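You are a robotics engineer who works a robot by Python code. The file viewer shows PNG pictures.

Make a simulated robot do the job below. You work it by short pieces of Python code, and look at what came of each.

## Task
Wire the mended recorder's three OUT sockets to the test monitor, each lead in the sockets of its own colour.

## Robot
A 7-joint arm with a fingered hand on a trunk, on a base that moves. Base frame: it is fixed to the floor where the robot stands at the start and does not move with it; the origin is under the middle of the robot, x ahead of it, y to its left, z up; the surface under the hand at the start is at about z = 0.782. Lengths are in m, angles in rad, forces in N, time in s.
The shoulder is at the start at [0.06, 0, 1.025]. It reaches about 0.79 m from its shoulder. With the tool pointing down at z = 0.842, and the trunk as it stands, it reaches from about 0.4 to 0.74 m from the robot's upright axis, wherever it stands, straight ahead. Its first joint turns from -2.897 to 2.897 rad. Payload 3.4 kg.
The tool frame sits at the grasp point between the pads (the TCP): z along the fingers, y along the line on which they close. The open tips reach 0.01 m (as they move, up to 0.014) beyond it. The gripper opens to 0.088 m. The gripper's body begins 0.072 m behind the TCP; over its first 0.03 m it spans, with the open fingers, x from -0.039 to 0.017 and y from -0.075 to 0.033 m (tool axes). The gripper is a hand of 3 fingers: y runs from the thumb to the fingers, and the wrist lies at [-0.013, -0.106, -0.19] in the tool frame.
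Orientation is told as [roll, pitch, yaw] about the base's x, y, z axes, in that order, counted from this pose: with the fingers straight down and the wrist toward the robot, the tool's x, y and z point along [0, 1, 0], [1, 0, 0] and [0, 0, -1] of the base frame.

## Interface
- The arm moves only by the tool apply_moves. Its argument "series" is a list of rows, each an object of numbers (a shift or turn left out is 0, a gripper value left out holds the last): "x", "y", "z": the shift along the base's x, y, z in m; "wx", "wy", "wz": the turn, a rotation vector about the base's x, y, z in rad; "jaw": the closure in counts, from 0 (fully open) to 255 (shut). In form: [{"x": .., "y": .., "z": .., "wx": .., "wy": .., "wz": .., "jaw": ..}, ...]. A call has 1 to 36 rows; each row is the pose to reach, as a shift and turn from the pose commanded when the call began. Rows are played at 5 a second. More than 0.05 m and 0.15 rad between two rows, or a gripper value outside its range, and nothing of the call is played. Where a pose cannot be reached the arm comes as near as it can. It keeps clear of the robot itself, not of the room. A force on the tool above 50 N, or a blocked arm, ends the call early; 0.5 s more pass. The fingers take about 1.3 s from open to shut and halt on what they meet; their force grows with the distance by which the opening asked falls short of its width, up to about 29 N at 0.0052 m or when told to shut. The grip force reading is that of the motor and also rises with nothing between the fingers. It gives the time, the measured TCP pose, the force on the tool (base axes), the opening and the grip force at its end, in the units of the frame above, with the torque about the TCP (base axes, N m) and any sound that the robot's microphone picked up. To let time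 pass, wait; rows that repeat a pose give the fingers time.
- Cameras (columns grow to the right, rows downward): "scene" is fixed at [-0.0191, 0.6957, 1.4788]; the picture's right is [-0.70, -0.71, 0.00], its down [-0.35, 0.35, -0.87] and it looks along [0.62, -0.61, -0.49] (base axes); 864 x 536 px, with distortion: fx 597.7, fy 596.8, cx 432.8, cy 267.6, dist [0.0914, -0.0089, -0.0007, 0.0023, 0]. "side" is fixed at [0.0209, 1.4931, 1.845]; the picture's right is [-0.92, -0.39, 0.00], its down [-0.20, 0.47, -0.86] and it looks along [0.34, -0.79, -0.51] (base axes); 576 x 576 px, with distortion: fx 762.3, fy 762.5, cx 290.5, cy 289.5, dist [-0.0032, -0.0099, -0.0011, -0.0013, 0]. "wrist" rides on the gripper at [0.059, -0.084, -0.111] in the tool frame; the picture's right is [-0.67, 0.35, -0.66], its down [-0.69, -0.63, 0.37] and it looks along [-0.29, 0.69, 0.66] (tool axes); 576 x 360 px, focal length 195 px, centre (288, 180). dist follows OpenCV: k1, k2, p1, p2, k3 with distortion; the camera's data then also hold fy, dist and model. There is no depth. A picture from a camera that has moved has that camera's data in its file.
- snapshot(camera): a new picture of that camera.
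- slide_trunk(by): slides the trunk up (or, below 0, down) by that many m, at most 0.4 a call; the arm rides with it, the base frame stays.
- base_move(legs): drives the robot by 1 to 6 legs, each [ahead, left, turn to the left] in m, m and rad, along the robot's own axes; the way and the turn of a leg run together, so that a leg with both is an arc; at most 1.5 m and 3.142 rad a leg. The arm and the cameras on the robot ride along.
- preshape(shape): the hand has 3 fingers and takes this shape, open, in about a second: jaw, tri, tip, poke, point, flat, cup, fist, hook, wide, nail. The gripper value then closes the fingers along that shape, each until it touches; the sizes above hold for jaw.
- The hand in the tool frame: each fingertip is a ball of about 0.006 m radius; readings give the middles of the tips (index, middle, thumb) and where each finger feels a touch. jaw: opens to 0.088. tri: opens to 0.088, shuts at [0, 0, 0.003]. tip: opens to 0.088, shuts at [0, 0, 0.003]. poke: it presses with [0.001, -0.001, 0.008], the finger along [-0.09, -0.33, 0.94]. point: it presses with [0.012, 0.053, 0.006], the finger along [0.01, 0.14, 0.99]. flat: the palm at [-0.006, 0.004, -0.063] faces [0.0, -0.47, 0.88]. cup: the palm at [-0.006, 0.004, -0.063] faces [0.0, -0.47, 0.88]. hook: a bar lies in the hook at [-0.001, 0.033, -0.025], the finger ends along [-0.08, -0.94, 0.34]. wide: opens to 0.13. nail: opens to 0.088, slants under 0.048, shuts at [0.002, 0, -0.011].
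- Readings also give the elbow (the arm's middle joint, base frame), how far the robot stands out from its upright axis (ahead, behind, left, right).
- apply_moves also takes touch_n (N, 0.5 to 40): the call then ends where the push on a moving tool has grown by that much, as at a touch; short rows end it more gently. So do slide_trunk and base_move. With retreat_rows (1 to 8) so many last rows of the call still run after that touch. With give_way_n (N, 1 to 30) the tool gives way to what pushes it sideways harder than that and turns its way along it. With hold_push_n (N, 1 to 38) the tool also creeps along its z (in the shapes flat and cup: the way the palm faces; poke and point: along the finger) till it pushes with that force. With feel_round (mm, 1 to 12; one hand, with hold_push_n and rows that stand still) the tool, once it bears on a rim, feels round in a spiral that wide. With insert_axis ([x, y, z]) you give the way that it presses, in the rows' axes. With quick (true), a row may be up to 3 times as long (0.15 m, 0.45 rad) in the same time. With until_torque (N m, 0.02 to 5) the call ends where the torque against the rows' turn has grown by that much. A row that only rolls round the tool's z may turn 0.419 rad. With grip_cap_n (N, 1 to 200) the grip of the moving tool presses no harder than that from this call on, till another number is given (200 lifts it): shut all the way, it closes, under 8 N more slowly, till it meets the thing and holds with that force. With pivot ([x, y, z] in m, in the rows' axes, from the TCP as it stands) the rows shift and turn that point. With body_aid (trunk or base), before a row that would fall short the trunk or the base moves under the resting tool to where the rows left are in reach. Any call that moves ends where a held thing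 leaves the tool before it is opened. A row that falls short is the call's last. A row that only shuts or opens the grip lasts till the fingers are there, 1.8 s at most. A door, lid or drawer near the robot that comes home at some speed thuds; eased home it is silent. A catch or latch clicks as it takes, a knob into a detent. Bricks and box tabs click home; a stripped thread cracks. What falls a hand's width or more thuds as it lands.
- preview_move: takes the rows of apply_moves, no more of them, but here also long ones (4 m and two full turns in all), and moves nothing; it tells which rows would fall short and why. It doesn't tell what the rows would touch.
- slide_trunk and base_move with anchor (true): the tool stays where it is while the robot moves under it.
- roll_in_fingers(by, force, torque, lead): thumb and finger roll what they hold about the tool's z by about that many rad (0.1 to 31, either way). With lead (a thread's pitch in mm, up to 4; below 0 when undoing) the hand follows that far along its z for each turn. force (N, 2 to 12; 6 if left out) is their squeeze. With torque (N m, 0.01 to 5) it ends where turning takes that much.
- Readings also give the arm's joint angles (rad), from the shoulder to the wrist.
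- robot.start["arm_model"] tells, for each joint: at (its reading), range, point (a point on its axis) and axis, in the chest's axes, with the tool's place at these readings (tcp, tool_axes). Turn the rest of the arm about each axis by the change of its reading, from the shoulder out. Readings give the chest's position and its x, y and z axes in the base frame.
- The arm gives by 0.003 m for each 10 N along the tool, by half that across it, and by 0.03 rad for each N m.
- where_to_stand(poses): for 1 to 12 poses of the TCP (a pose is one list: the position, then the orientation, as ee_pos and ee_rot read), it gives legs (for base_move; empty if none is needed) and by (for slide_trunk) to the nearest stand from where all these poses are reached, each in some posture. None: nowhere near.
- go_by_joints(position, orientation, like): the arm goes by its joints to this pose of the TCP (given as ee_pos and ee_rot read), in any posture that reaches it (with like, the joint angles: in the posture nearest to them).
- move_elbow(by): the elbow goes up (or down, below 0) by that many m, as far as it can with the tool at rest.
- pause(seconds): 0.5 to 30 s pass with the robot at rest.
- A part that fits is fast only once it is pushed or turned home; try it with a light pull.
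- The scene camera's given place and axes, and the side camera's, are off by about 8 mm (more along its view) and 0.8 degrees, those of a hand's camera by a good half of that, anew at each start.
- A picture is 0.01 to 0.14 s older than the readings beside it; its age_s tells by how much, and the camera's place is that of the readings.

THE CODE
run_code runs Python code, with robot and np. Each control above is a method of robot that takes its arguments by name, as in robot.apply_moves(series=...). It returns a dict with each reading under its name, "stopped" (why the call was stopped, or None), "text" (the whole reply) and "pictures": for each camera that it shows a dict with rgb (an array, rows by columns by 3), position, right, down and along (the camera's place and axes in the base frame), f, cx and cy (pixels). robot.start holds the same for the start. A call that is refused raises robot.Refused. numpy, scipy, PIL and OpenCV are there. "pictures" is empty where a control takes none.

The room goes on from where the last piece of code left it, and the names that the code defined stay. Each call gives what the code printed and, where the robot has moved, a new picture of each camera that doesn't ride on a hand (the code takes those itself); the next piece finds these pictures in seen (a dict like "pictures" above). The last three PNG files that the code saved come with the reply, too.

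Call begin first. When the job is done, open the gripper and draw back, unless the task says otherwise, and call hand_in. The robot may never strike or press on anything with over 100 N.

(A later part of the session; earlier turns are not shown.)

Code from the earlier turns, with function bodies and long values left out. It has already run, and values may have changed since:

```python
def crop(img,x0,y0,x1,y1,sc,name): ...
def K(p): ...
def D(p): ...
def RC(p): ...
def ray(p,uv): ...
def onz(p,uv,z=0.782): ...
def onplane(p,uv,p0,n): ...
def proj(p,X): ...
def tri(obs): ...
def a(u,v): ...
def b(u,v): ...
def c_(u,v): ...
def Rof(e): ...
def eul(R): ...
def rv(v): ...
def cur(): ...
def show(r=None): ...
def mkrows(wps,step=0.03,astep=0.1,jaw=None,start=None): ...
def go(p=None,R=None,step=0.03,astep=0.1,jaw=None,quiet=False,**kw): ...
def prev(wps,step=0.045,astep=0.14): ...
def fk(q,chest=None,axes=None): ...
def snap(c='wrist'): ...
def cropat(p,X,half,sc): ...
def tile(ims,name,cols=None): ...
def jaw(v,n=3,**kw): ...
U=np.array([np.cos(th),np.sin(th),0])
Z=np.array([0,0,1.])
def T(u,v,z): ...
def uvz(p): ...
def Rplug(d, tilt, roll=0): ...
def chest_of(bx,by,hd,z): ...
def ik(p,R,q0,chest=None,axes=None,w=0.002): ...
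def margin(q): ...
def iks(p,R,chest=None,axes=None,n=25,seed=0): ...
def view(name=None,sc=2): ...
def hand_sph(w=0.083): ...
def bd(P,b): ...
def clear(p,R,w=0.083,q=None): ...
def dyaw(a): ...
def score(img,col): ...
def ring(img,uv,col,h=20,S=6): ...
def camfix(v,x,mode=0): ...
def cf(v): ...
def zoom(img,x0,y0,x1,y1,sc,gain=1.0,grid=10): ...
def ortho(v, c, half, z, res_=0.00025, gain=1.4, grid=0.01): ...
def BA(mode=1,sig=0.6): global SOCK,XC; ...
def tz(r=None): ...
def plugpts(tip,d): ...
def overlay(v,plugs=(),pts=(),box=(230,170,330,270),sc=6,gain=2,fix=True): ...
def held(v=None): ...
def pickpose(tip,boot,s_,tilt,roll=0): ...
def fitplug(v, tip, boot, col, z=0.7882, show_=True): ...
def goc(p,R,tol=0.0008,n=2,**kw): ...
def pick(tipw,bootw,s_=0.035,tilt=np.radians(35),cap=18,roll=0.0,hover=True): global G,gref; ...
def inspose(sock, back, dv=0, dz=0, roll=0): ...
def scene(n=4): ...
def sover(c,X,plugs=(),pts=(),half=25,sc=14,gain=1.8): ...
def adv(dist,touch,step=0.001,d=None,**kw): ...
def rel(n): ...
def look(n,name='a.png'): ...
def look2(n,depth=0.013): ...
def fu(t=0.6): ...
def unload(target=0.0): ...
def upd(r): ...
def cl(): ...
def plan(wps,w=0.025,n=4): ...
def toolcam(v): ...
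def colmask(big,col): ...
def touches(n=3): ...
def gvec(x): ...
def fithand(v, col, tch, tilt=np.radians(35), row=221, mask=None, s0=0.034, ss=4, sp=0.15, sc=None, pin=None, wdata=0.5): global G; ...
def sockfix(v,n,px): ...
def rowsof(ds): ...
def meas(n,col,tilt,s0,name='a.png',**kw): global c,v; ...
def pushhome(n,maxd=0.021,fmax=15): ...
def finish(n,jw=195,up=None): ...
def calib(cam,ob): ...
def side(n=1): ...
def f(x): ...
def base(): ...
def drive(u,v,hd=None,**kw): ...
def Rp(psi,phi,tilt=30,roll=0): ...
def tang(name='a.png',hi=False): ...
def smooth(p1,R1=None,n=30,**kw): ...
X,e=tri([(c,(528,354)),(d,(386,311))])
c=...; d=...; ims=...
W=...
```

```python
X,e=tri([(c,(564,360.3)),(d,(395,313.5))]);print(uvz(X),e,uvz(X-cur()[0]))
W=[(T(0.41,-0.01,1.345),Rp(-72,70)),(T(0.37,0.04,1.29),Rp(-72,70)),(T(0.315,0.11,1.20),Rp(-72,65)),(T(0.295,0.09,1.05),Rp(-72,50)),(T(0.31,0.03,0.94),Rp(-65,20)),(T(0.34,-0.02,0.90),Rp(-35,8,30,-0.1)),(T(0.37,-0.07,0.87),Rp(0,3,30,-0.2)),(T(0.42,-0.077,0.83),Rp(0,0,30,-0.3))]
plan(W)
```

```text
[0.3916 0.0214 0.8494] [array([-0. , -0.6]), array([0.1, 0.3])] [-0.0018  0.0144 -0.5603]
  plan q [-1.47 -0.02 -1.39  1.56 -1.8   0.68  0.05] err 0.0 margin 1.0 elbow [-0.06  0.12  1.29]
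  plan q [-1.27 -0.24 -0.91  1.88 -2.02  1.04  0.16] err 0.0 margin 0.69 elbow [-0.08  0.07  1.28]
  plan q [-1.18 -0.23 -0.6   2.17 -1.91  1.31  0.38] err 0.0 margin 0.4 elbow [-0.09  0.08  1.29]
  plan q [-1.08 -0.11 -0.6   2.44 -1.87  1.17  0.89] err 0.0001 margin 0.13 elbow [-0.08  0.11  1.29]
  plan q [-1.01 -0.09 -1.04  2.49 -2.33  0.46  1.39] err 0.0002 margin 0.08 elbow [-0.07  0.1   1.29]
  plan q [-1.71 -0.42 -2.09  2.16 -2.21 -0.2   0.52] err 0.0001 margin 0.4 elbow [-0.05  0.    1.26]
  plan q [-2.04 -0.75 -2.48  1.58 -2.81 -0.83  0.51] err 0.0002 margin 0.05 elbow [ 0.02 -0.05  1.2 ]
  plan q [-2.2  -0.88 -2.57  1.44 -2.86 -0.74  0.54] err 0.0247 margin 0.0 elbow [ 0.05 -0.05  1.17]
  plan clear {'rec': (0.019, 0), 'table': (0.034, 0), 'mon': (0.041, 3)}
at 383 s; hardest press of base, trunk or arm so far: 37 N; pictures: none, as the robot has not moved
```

```python
r=robot.preview_move(series=mkrows([(cur()[0],cur()[1])]+W,0.045,0.14));print(r['text'])
p_,R_=W[-1]
for q in iks(p_,R_,n=30)[:8]: print(q.round(2),round(margin(q),2),uvz(fk(q)[0][3]).round(2))
print()
for q in iks(*cur(),n=30)[:8]: print(q.round(2),round(margin(q),2),uvz(fk(q)[0][3]).round(2))
```

```text
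every row is in reach
fingertips at the last pose, as now bent (base frame): [[0.406, -0.128, 0.825], [0.387, -0.121, 0.875], [0.404, -0.145, 0.831]]
[ 1.18  1.28  1.21  1.32 -0.71  0.92 -2.01] 0.78 [ 0.03 -0.1   1.09]
[ 0.03  1.02 -0.79  1.32 -1.78 -1.23  0.16] 0.77 [0.14 0.09 1.14]
[ 1.23  1.51  1.49  1.32  2.05 -1.08  1.28] 0.55 [ 0.02 -0.12  1.04]
[-2.01 -1.17 -2.07  1.32 -0.51  0.87 -2.11] 0.29 [ 0.04 -0.09  1.11]

[ 0.81 -0.11  0.77  1.42 -1.36  0.46 -0.33] 1.14 [-0.08  0.14  1.29]
[ 0.45 -0.08  0.46  1.42 -1.42  0.5  -0.31] 1.14 [-0.08  0.13  1.29]
[ 0.1  -0.07  0.14  1.42 -1.45  0.52 -0.31] 1.14 [-0.08  0.12  1.29]
[-0.51 -0.08 -0.42  1.42 -1.51  0.56 -0.3 ] 1.14 [-0.08  0.11  1.29]
[ 1.55 -0.39  1.17  1.42 -0.54  0.23 -0.8 ] 1.07 [-0.06  0.21  1.27]
[ 1.65 -0.49  1.15  1.42  0.    0.21 -1.22] 0.97 [-0.05  0.23  1.26]
[ 1.94 -0.83  1.    1.42 -1.88 -0.41  1.05] 0.64 [-0.    0.28  1.22]
[ 1.55  0.34  1.97  1.42 -1.83  0.82 -0.34] 0.6 [-0.06  0.05  1.28]
at 383 s; hardest press of base, trunk or arm so far: 37 N; pictures: scene, side
```

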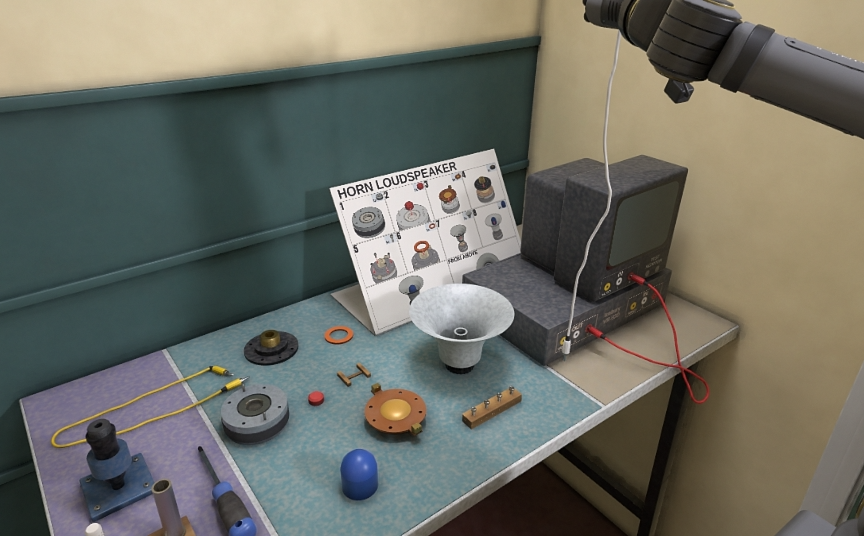

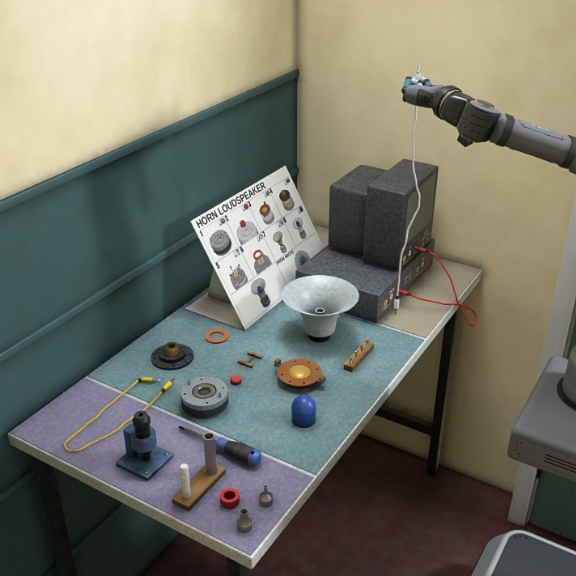

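```python
def lay(name='a.png'):
    c=scene(1);d=side()
    tile([zoom(c['rgb'],480,280,720,480,4,1.1,20),zoom(d['rgb'],330,240,500,400,5,1.1,20)],name);return c,d
smooth(T(0.42,-0.008,1.36),Rp(-72,70),n=16);tz()
smooth(T(0.42,-0.008,1.339),n=6);tz()
smooth(T(0.385,0.035,1.33),n=10);tz()
smooth(T(0.36,0.065,1.275),n=10);tz();cl()
lay();
```

```text
uvz [ 0.422  -0.0085  1.3586] F [ 0.65 -0.31  0.4 ] w 0.007 ff 7.8 tips [0.0008, 0.009, 0.0035] [0.0002, -0.0098, 0.0019] touch [[0.0013, 0.0058, 0.0027], None, [-0.0002, -0.0061, 0.0024]] | stop:   []
uvz [ 0.4176 -0.0073  1.3411] F [-0.18 -0.83 -0.5 ] w 0.007 ff 8.5 tips [0.0008, 0.009, 0.0035] [0.0002, -0.0098, 0.0019] touch [[0.0005, 0.0054, 0.0025], None, [0.0001, -0.0054, 0.0017]] | stop:   []
uvz [0.3859 0.0334 1.3276] F [ 0.14  0.42 -0.2 ] w 0.0069 ff 7.9 tips [0.0008, 0.009, 0.0035] [0.0002, -0.0098, 0.0019] touch [[0.0009, 0.0044, 0.0027], None, [0.0001, -0.0055, 0.0032]] | stop:   []
uvz [0.3575 0.0665 1.2766] F [-0.2   0.68 -1.  ] w 0.0069 ff 7.8 tips [0.0008, 0.009, 0.0035] [0.0002, -0.0098, 0.0019] touch [[0.001, 0.0049, 0.0033], None, [-0.0001, -0.0059, 0.0033]] | stop:   []
  clear {} q [-1.564, -0.349, -1.042, 1.929, -2.089, 1.234, 0.126] elbow [-0.062  0.045  1.276]
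at 393 s; hardest press of base, trunk or arm so far: 37 N; pictures: scene, side, a.png
```

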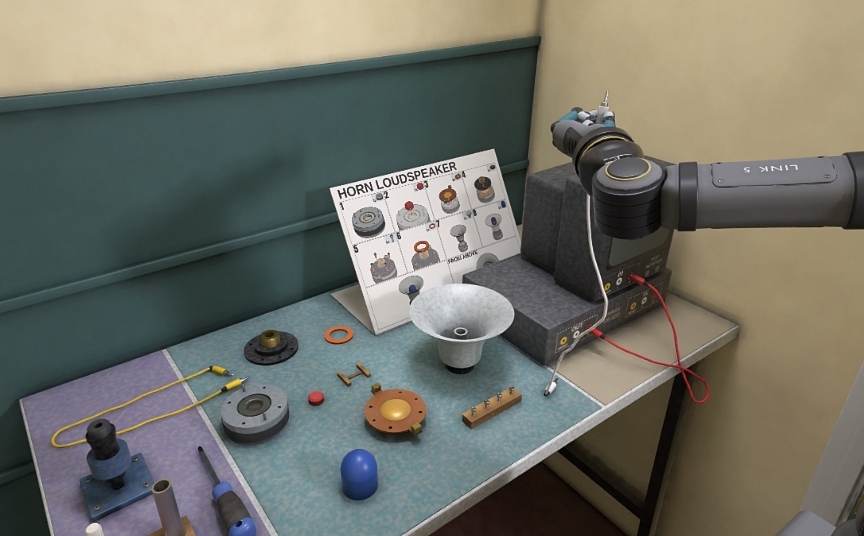

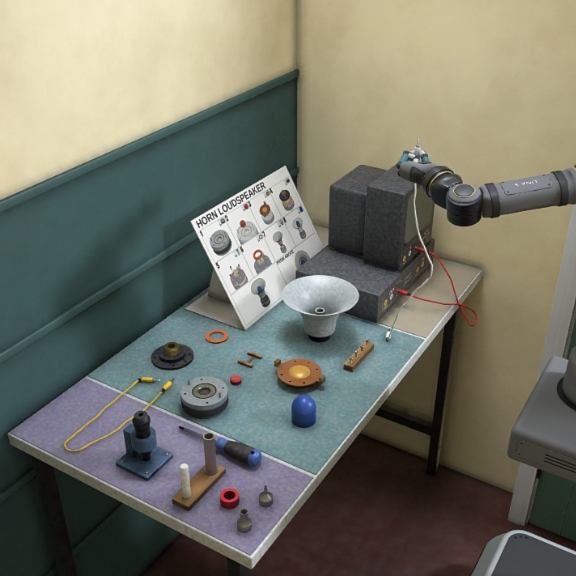

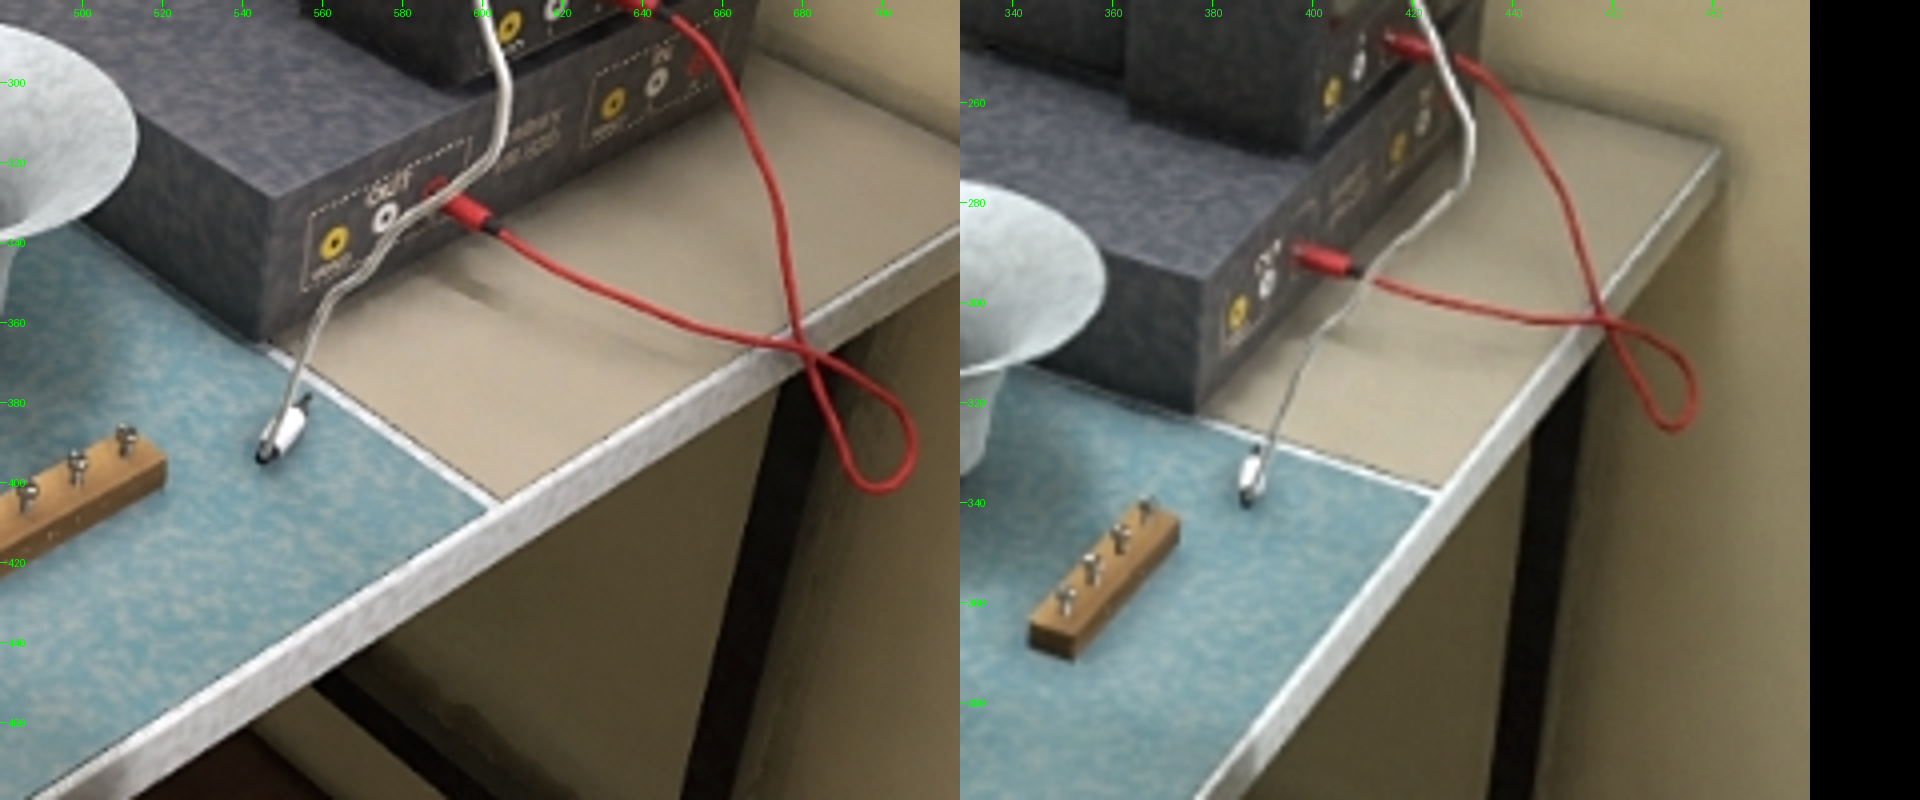

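```python
plan([(T(0.30,0.16,1.24),Rp(-80,68)),(T(0.28,0.17,1.15),Rp(-80,60))])
smooth(T(0.30,0.16,1.24),Rp(-80,68),n=16);tz();cl()
lay('b.png')
smooth(T(0.285,0.17,1.16),Rp(-80,62),n=14);tz();cl()
lay();
```

```text
plan q [-1.43 -0.06 -0.72  1.92 -1.75  1.51  0.23] err 0.0 margin 0.5 elbow [-0.07  0.13  1.29]
  plan q [-1.38 -0.   -0.62  2.09 -1.61  1.51  0.52] err 0.0 margin 0.48 elbow [-0.07  0.14  1.29]
  plan clear {}
uvz [0.3004 0.1596 1.2401] F [-0.37 -0.25 -0.8 ] w 0.0069 ff 8.2 tips [0.0008, 0.009, 0.0035] [0.0002, -0.0098, 0.0019] touch [[0.0009, 0.0051, 0.0024], None, [0.0003, -0.0059, 0.0029]] | stop:   []
  clear {} q [-1.648, -0.075, -0.927, 1.916, -1.768, 1.515, 0.227] elbow [-0.065  0.122  1.286]
uvz [0.2852 0.1699 1.1609] F [ 0.47 -0.44 -0.4 ] w 0.0069 ff 8.3 tips [0.0008, 0.009, 0.0035] [0.0002, -0.0098, 0.0019] touch [[0.0003, 0.0052, 0.0031], None, [0.0002, -0.0063, 0.0025]] | stop:   []
  clear {} q [-1.628, 0.017, -0.894, 2.054, -1.623, 1.497, 0.48] elbow [-0.067  0.146  1.282]
at 400 s; hardest press of base, trunk or arm so far: 37 N; pictures: scene, side, b.png, a.png
```

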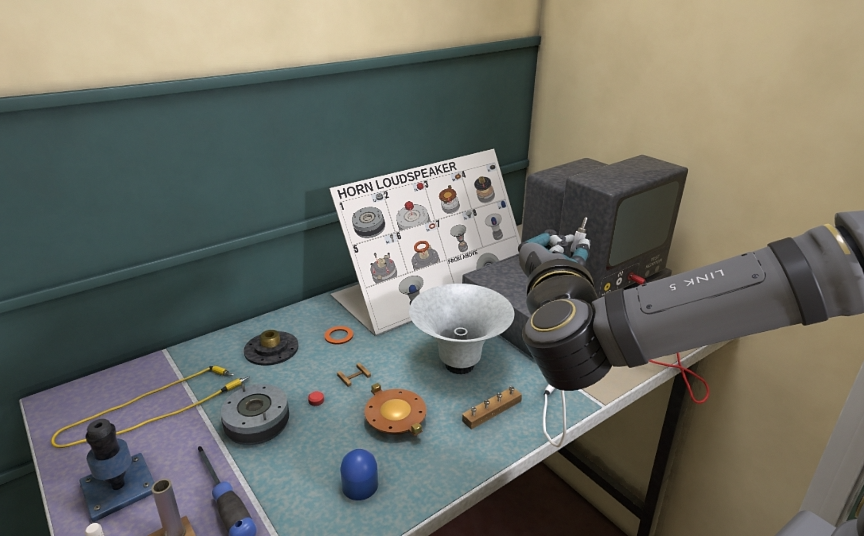

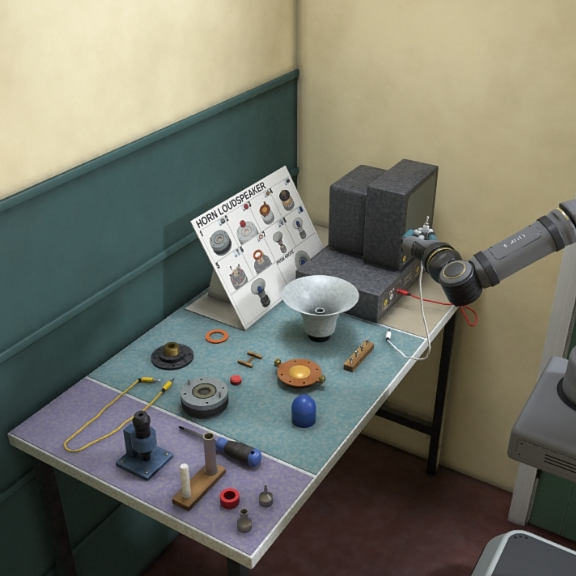

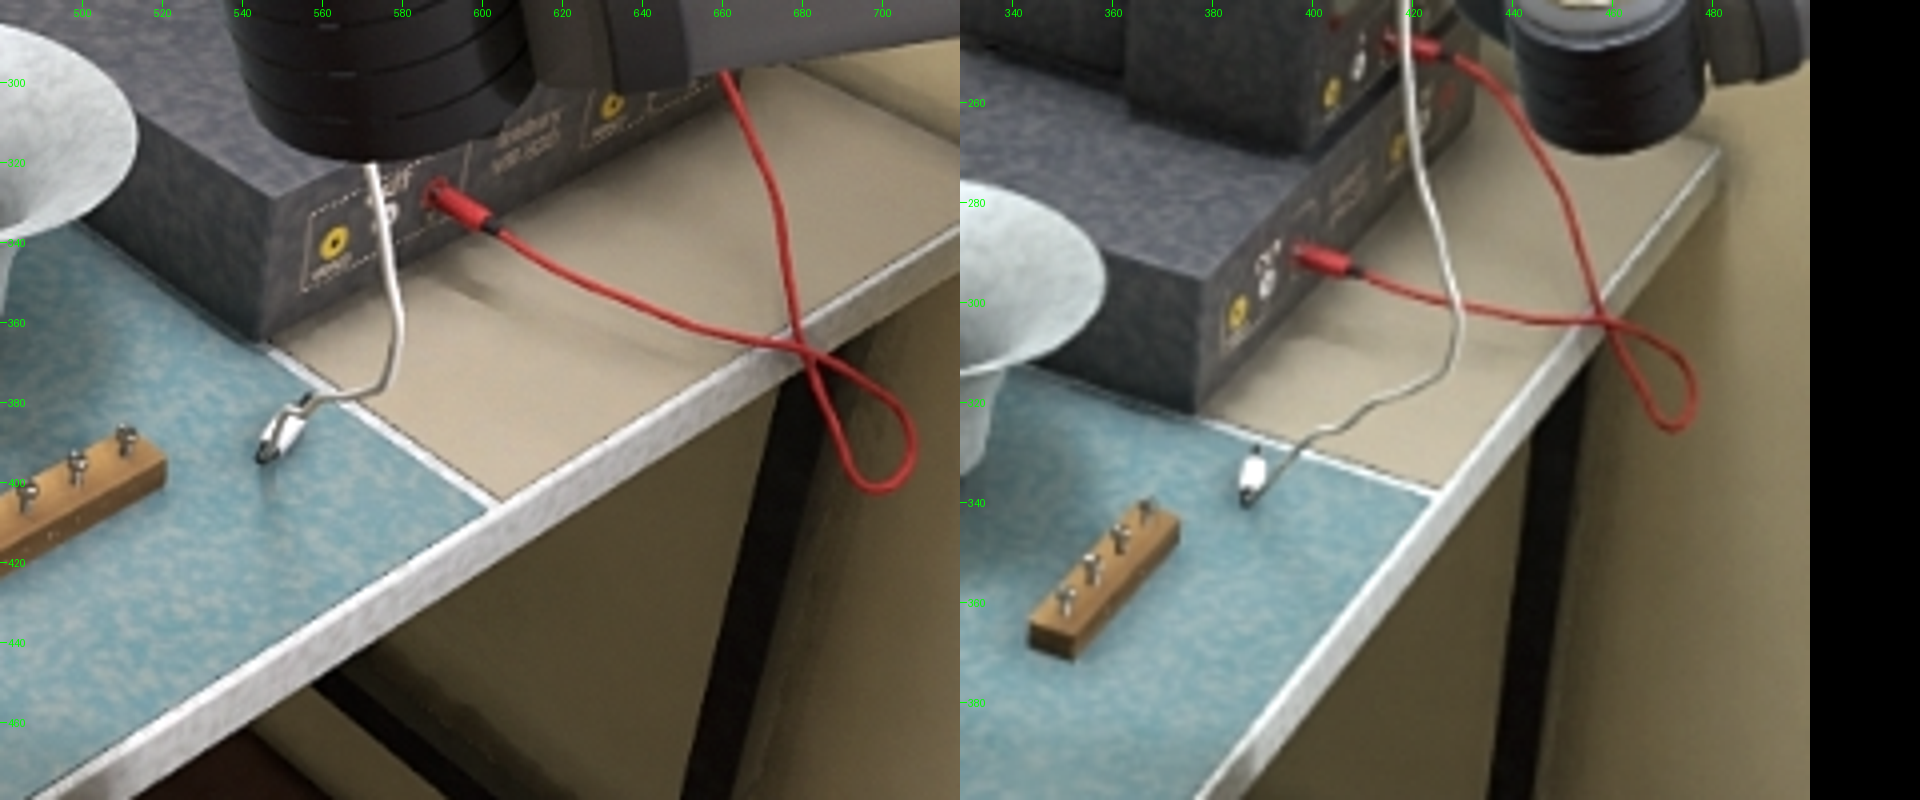

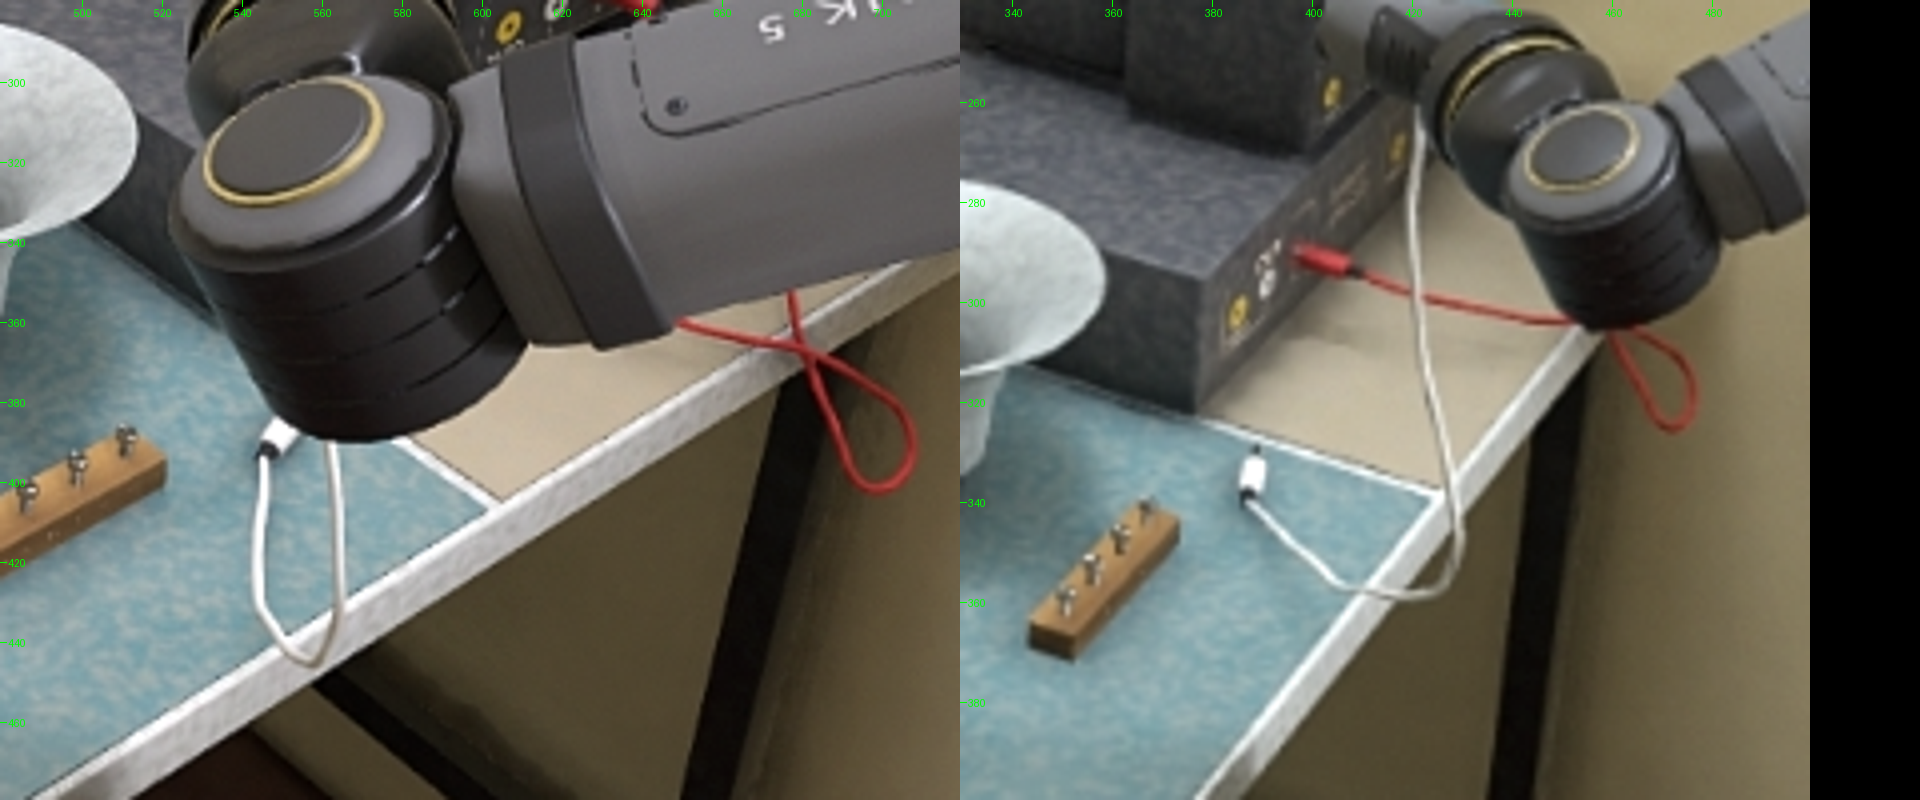

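```python
W=[(T(0.295,0.11,1.06),Rp(-75,52)),(T(0.315,0.03,0.96),Rp(-65,28)),(T(0.34,-0.02,0.91),Rp(-35,12,30,-0.1)),(T(0.365,-0.065,0.875),Rp(0,4,30,-0.2))]
r=robot.preview_move(series=mkrows([(cur()[0],cur()[1])]+W,0.045,0.14));print(r['text'])
for p_,R_ in W[:2]:
    smooth(p_,R_,n=16);tz();cl()
v=view('b.png');lay();
```

```text
every row is in reach
fingertips at the last pose, as now bent (base frame): [[0.355, -0.108, 0.869], [0.332, -0.105, 0.919], [0.353, -0.126, 0.875]]
uvz [0.2958 0.1114 1.0574] F [0.45 0.37 0.  ] w 0.0063 ff 7.6 tips [0.0008, 0.009, 0.0035] [0.0002, -0.0098, 0.0019] touch [[0.0011, 0.0047, 0.0031], None, [-0.0002, -0.0062, 0.0032]] | stop:   []
  clear {} q [-1.503, -0.038, -0.949, 2.349, -1.763, 1.251, 0.841] elbow [-0.065  0.127  1.285]
uvz [0.3166 0.0278 0.9619] F [ 0.5   0.07 -0.1 ] w 0.0063 ff 8.7 tips [0.0004, 0.0081, 0.0031] [0.0002, -0.0098, 0.0019] touch [[0.0018, 0.0048, 0.0025], None, [-0.0006, -0.0058, 0.0026]] | stop:   []
  clear {} q [-1.367, -0.234, -1.311, 2.491, -2.262, 0.686, 1.15] elbow [-0.071  0.061  1.281]
at 408 s; hardest press of base, trunk or arm so far: 37 N; pictures: scene, side, b.png, a.png
```

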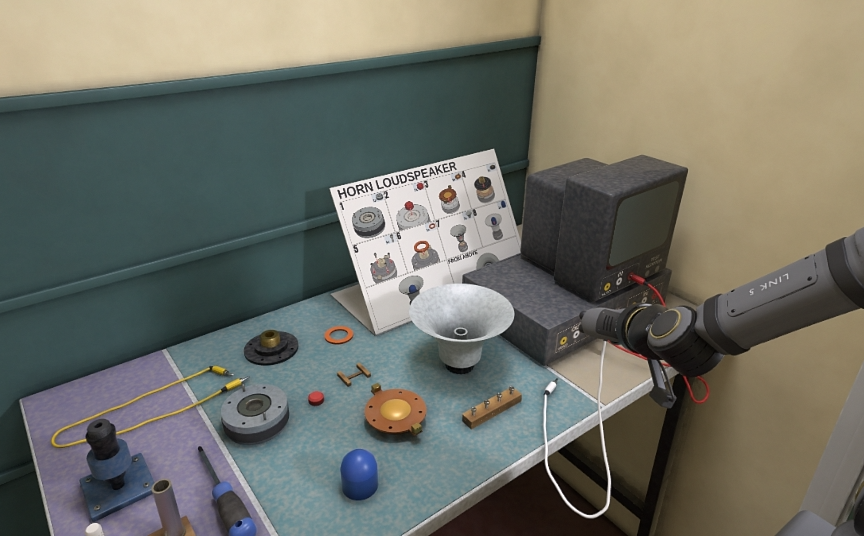

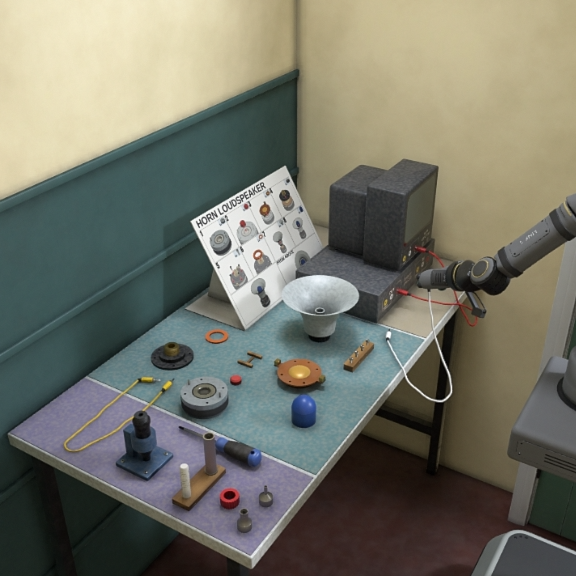

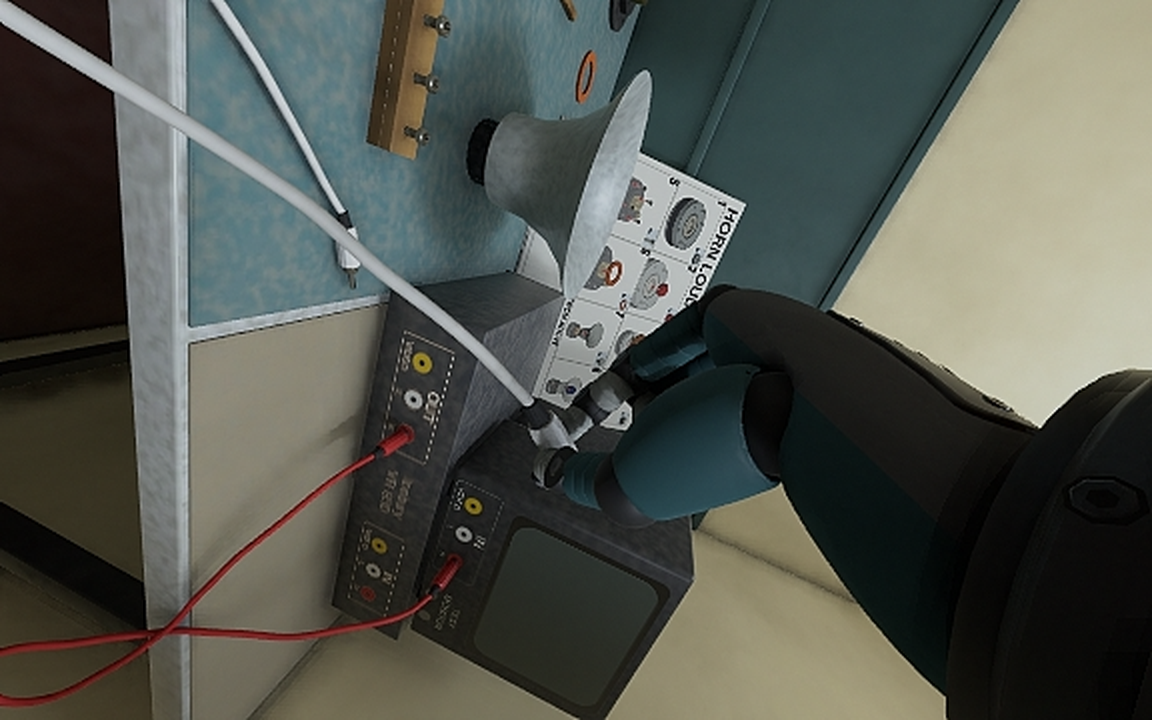

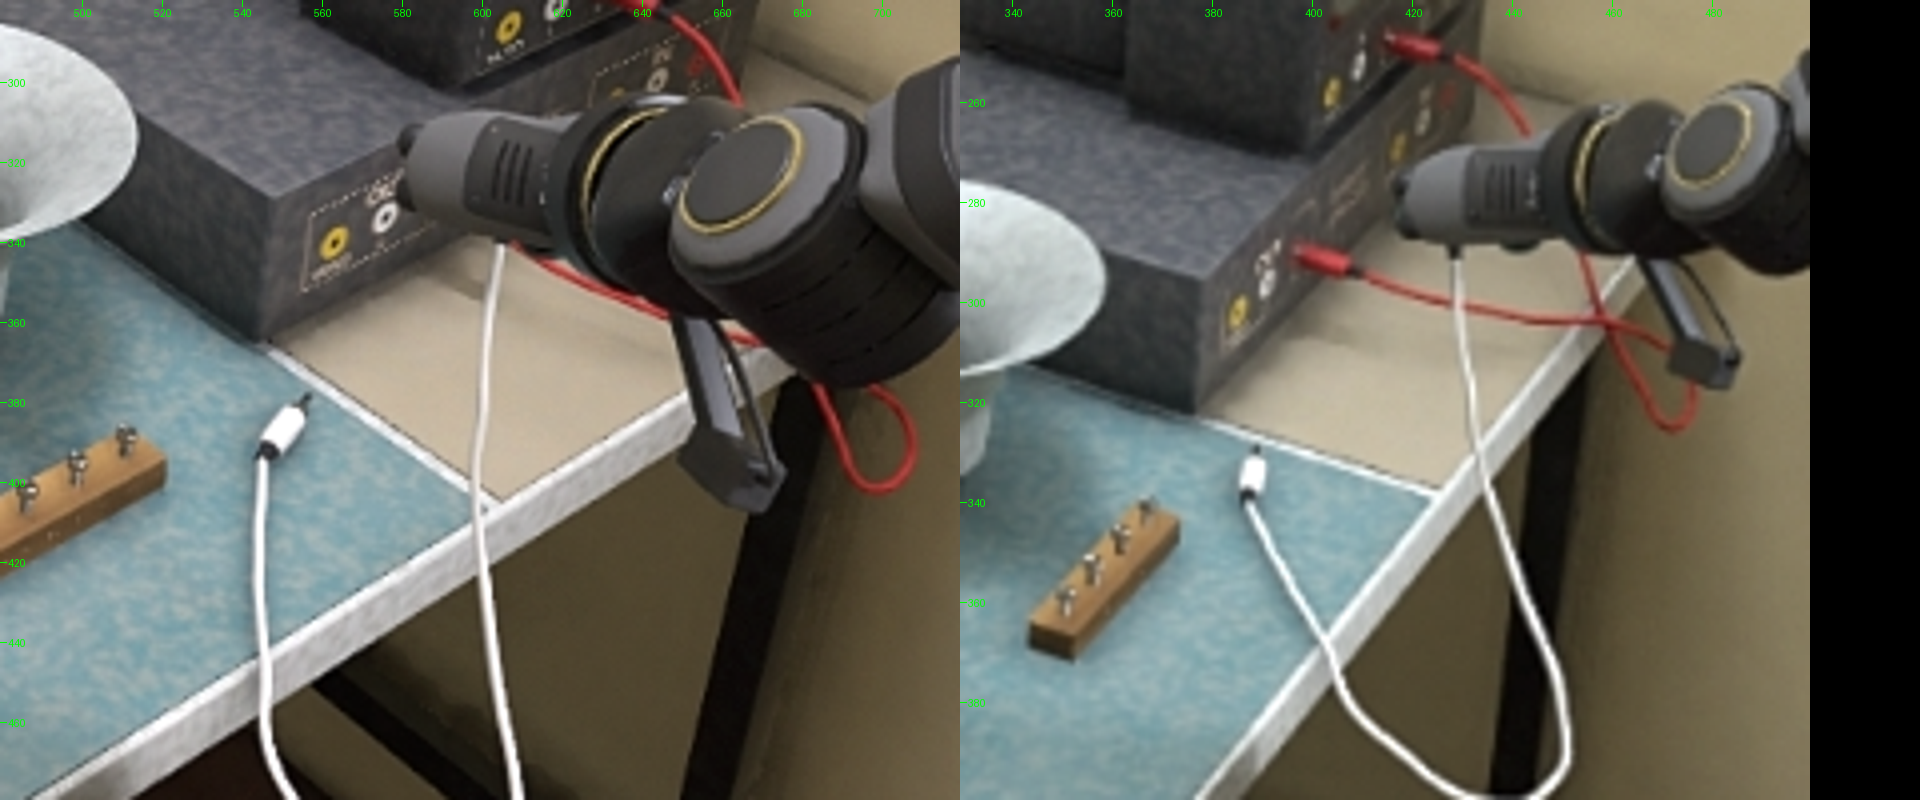

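```python
r=upd(robot.move_elbow(by=-0.10));tz();cl()
plan(W[2:])
for p_,R_ in W[2:]:
    smooth(p_,R_,n=18);tz();cl()
v=view('b.png');lay();
```

```text
uvz [0.3169 0.0277 0.9624] F [ 0.31 -0.06 -0.1 ] w 0.0063 ff 8.1 tips [0.0004, 0.0081, 0.0031] [0.0002, -0.0098, 0.0019] touch [[0.0009, 0.0046, 0.0023], None, [0.0003, -0.0054, 0.0031]] | stop:   []
  clear {} q [-1.616, -0.962, -1.429, 2.492, -2.321, 1.178, 0.635] elbow [-0.051 -0.091  1.179]
  plan q [-1.41 -0.93 -1.64  2.21 -1.51  0.33 -0.52] err 0.0001 margin 0.36 elbow [-0.09 -0.09  1.18]
  plan q [-1.69 -1.09 -1.88  1.63 -0.45  0.83 -2.13] err 0.0 margin 0.37 elbow [-0.03 -0.11  1.14]
  plan clear {}
uvz [ 0.3383 -0.02    0.91  ] F [ 0.11 -0.08  0.  ] w 0.0063 ff 7.7 tips [0.0004, 0.0081, 0.0031] [0.0002, -0.0098, 0.0019] touch [[0.0009, 0.0049, 0.0029], None, [-0.0004, -0.0061, 0.0033]] | stop:   []
  clear {} q [-1.405, -0.998, -1.611, 2.21, -1.536, 0.394, -0.538] elbow [-0.097 -0.101  1.166]
uvz [ 0.3655 -0.0642  0.8758] F [-0.51  0.03  0.2 ] w 0.0063 ff 7.8 tips [0.0004, 0.0081, 0.0031] [0.0002, -0.0098, 0.0019] touch [[0.0018, 0.0053, 0.0026], None, [0.0003, -0.0066, 0.0027]] | stop:   []
  clear {} q [-1.649, -1.264, -1.724, 1.632, -0.724, 0.913, -1.957] elbow [-0.044 -0.124  1.098]
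at 418 s; hardest press of base, trunk or arm so far: 37 N; pictures: scene, side, b.png, a.png
```

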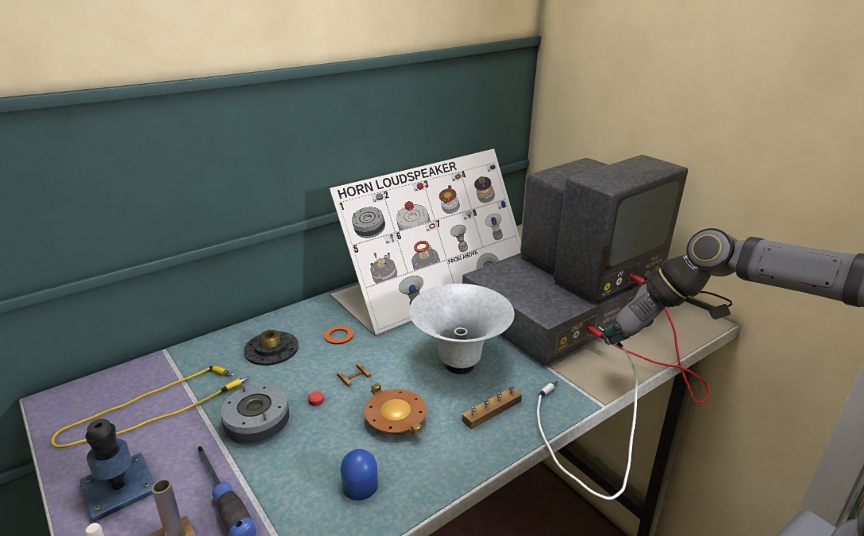

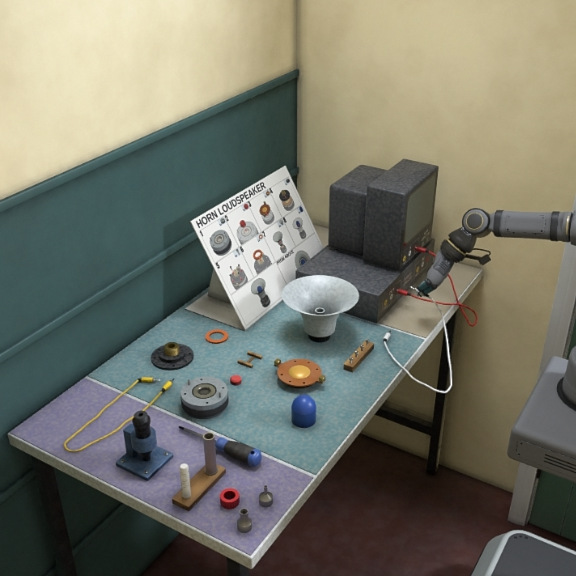

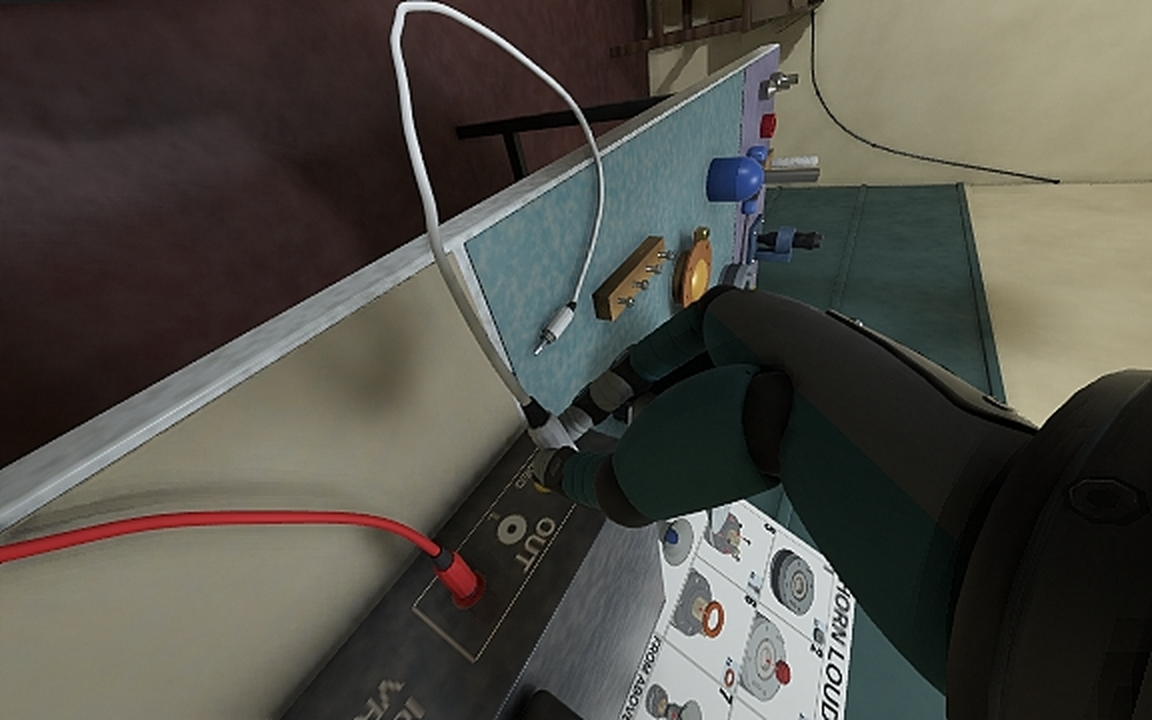

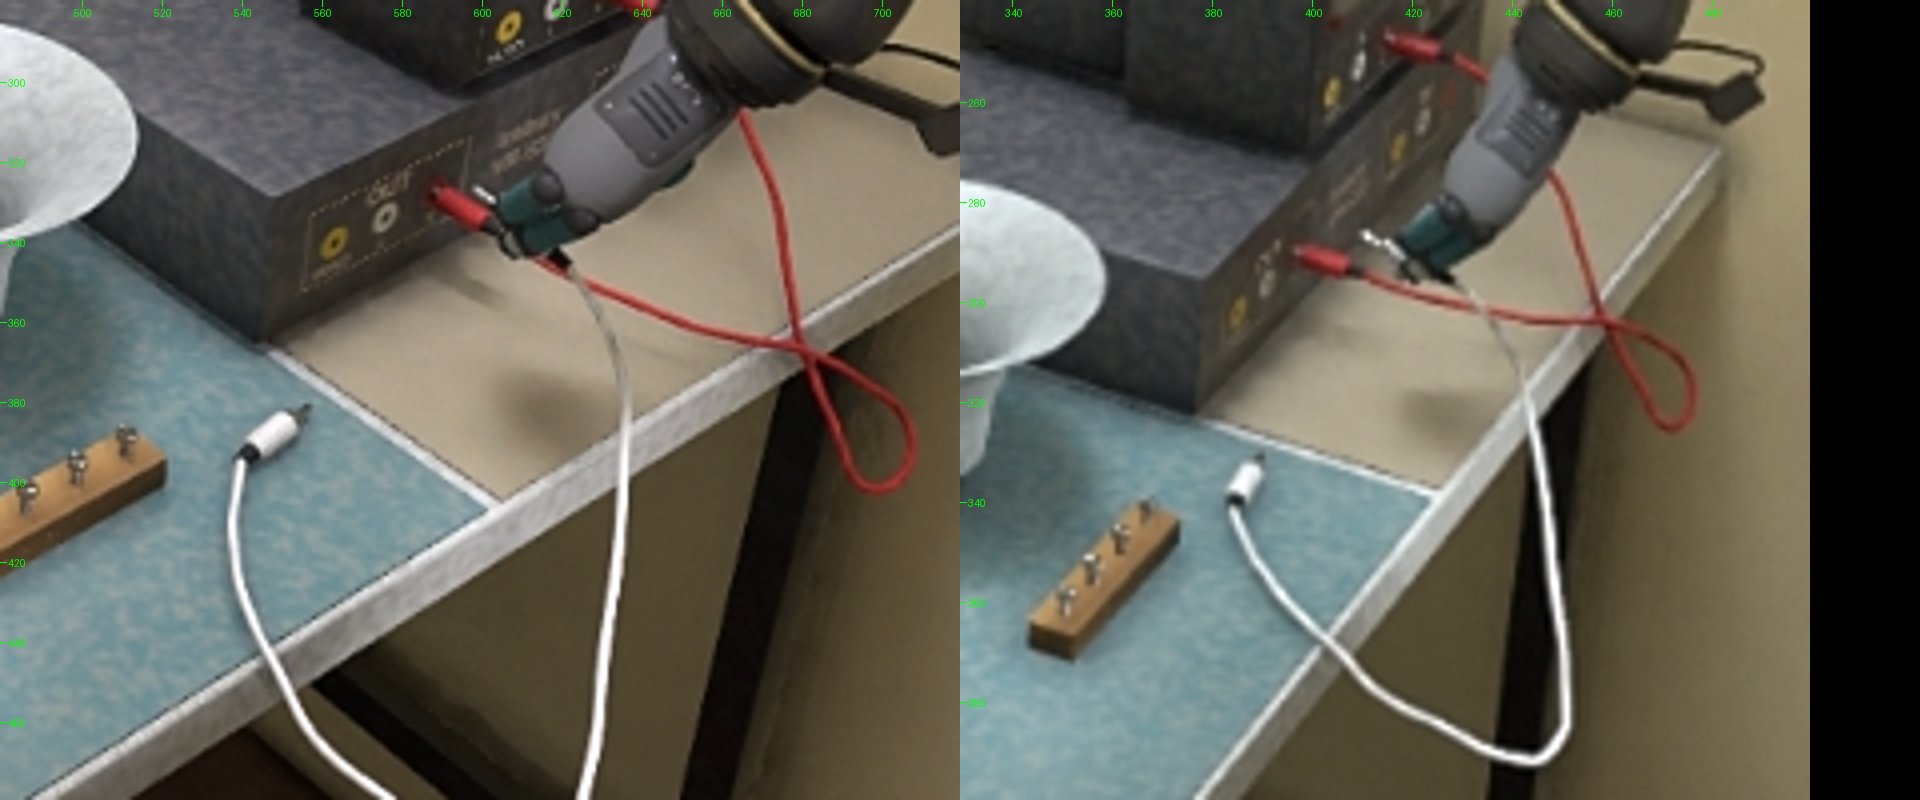

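```python
G={'tip':np.array([-0.030,-0.001,0.0125]),'d':np.array([-np.cos(0.26),0,np.sin(0.26)])}
Ri_=Rplug(U,np.radians(25),-0.25);pi_=SOCK['oW']-0.022*U-Ri_@G['tip']
print(clear(pi_+0.036*U+0.005*Z,Ri_,0.012));plan([(pi_,Ri_),(pi_+0.036*U+0.005*Z,Ri_)])
smooth(pi_,Ri_,n=14);tz();cl()
tch=touches(2);v=view('b.png');c=scene(3)
tile([overlay(v,[],[SOCK['oW']],box=(245,180,305,270),sc=9,gain=1.6),sover(c,held()[0],[held()],[SOCK['oW']],half=20,sc=15,gain=1.3),sover(c,held()[0],half=20,sc=15,gain=1.3)],'a.png')
print(v['rgb'][198:226:2,258:292:2].min(-1))
```

```text
{'table': (0.037, 0), 'rec': (0.007, 6), 'mon': (0.019, 10)}
  plan q [-1.97 -1.16 -2.07  1.35 -0.49  0.93 -2.06] err 0.0 margin 0.3 elbow [ 0.03 -0.1   1.11]
  plan q [-2.11 -1.22 -2.1   1.13 -0.47  1.01 -2.08] err 0.0001 margin 0.25 elbow [ 0.06 -0.08  1.1 ]
  plan clear {'table': (0.031, 0), 'rec': (0.007, 6), 'mon': (0.019, 10)}
uvz [ 0.3945 -0.0771  0.8248] F [-0.57 -0.28  0.8 ] w 0.0063 ff 8.7 tips [0.0004, 0.0081, 0.0031] [0.0002, -0.0098, 0.0019] touch [[0.0009, 0.0041, 0.0032], None, [0.0006, -0.0062, 0.0031]] | stop:   []
  clear {'table': (0.032, 0), 'rec': (0.042, 6), 'mon': (0.054, 10)} q [-1.915, -1.278, -1.911, 1.346, -0.698, 0.998, -1.958] elbow [ 0.022 -0.11   1.086]
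[[ 70 125 134 115  71 118 111 112 112 115 113 114 115 115 133   5  29]
 [107  93 126 133   0  86 113 112 113 117 116 115 117 115  27  26  10]
 [ 99   7 127   0  21   5 115 117 113 115 114 114 118 131  10   0   7]
 [102 118   2  21  22  21   6 123 122 113 113 116 112  43  55  58  23]
 [103 118   0  16  16  19  21   4  69 120 113 110  37  60  45  49  48]
 [108 110 128   2  21  20  17  17  68  88  86  47  44  53  48  53  43]
 [109 112 125   0  19  15  21   0 122  91  86  41  55  40  56  41  53]
 [110 111 120  59  13  15   0 112 108  92  86  88  47  41  50  70  43]
 [110 112 116  48  85 103 119 105 106  93  88  78  53  63  51  55  67]
 [108 109 109  97  77 105 101 110  97  91  91  85  80  43  70 100  75]
 [110 110 111 113  72  94  99 100  98  82  91  90  87  91  97 110  13]
 [108 106 106 104 100  60  98  74  84  81  79  94  98  96  74  25  28]
 [110 107 106 104 107  76  57  82  63  83  82 104 117  99 157  23  28]
 [109 109 106 104 108 115  42  50  42  43  57   8  19  15   8 167  22]]
at 422 s; hardest press of base, trunk or arm so far: 37 N; pictures: scene, side, b.png, a.png
```

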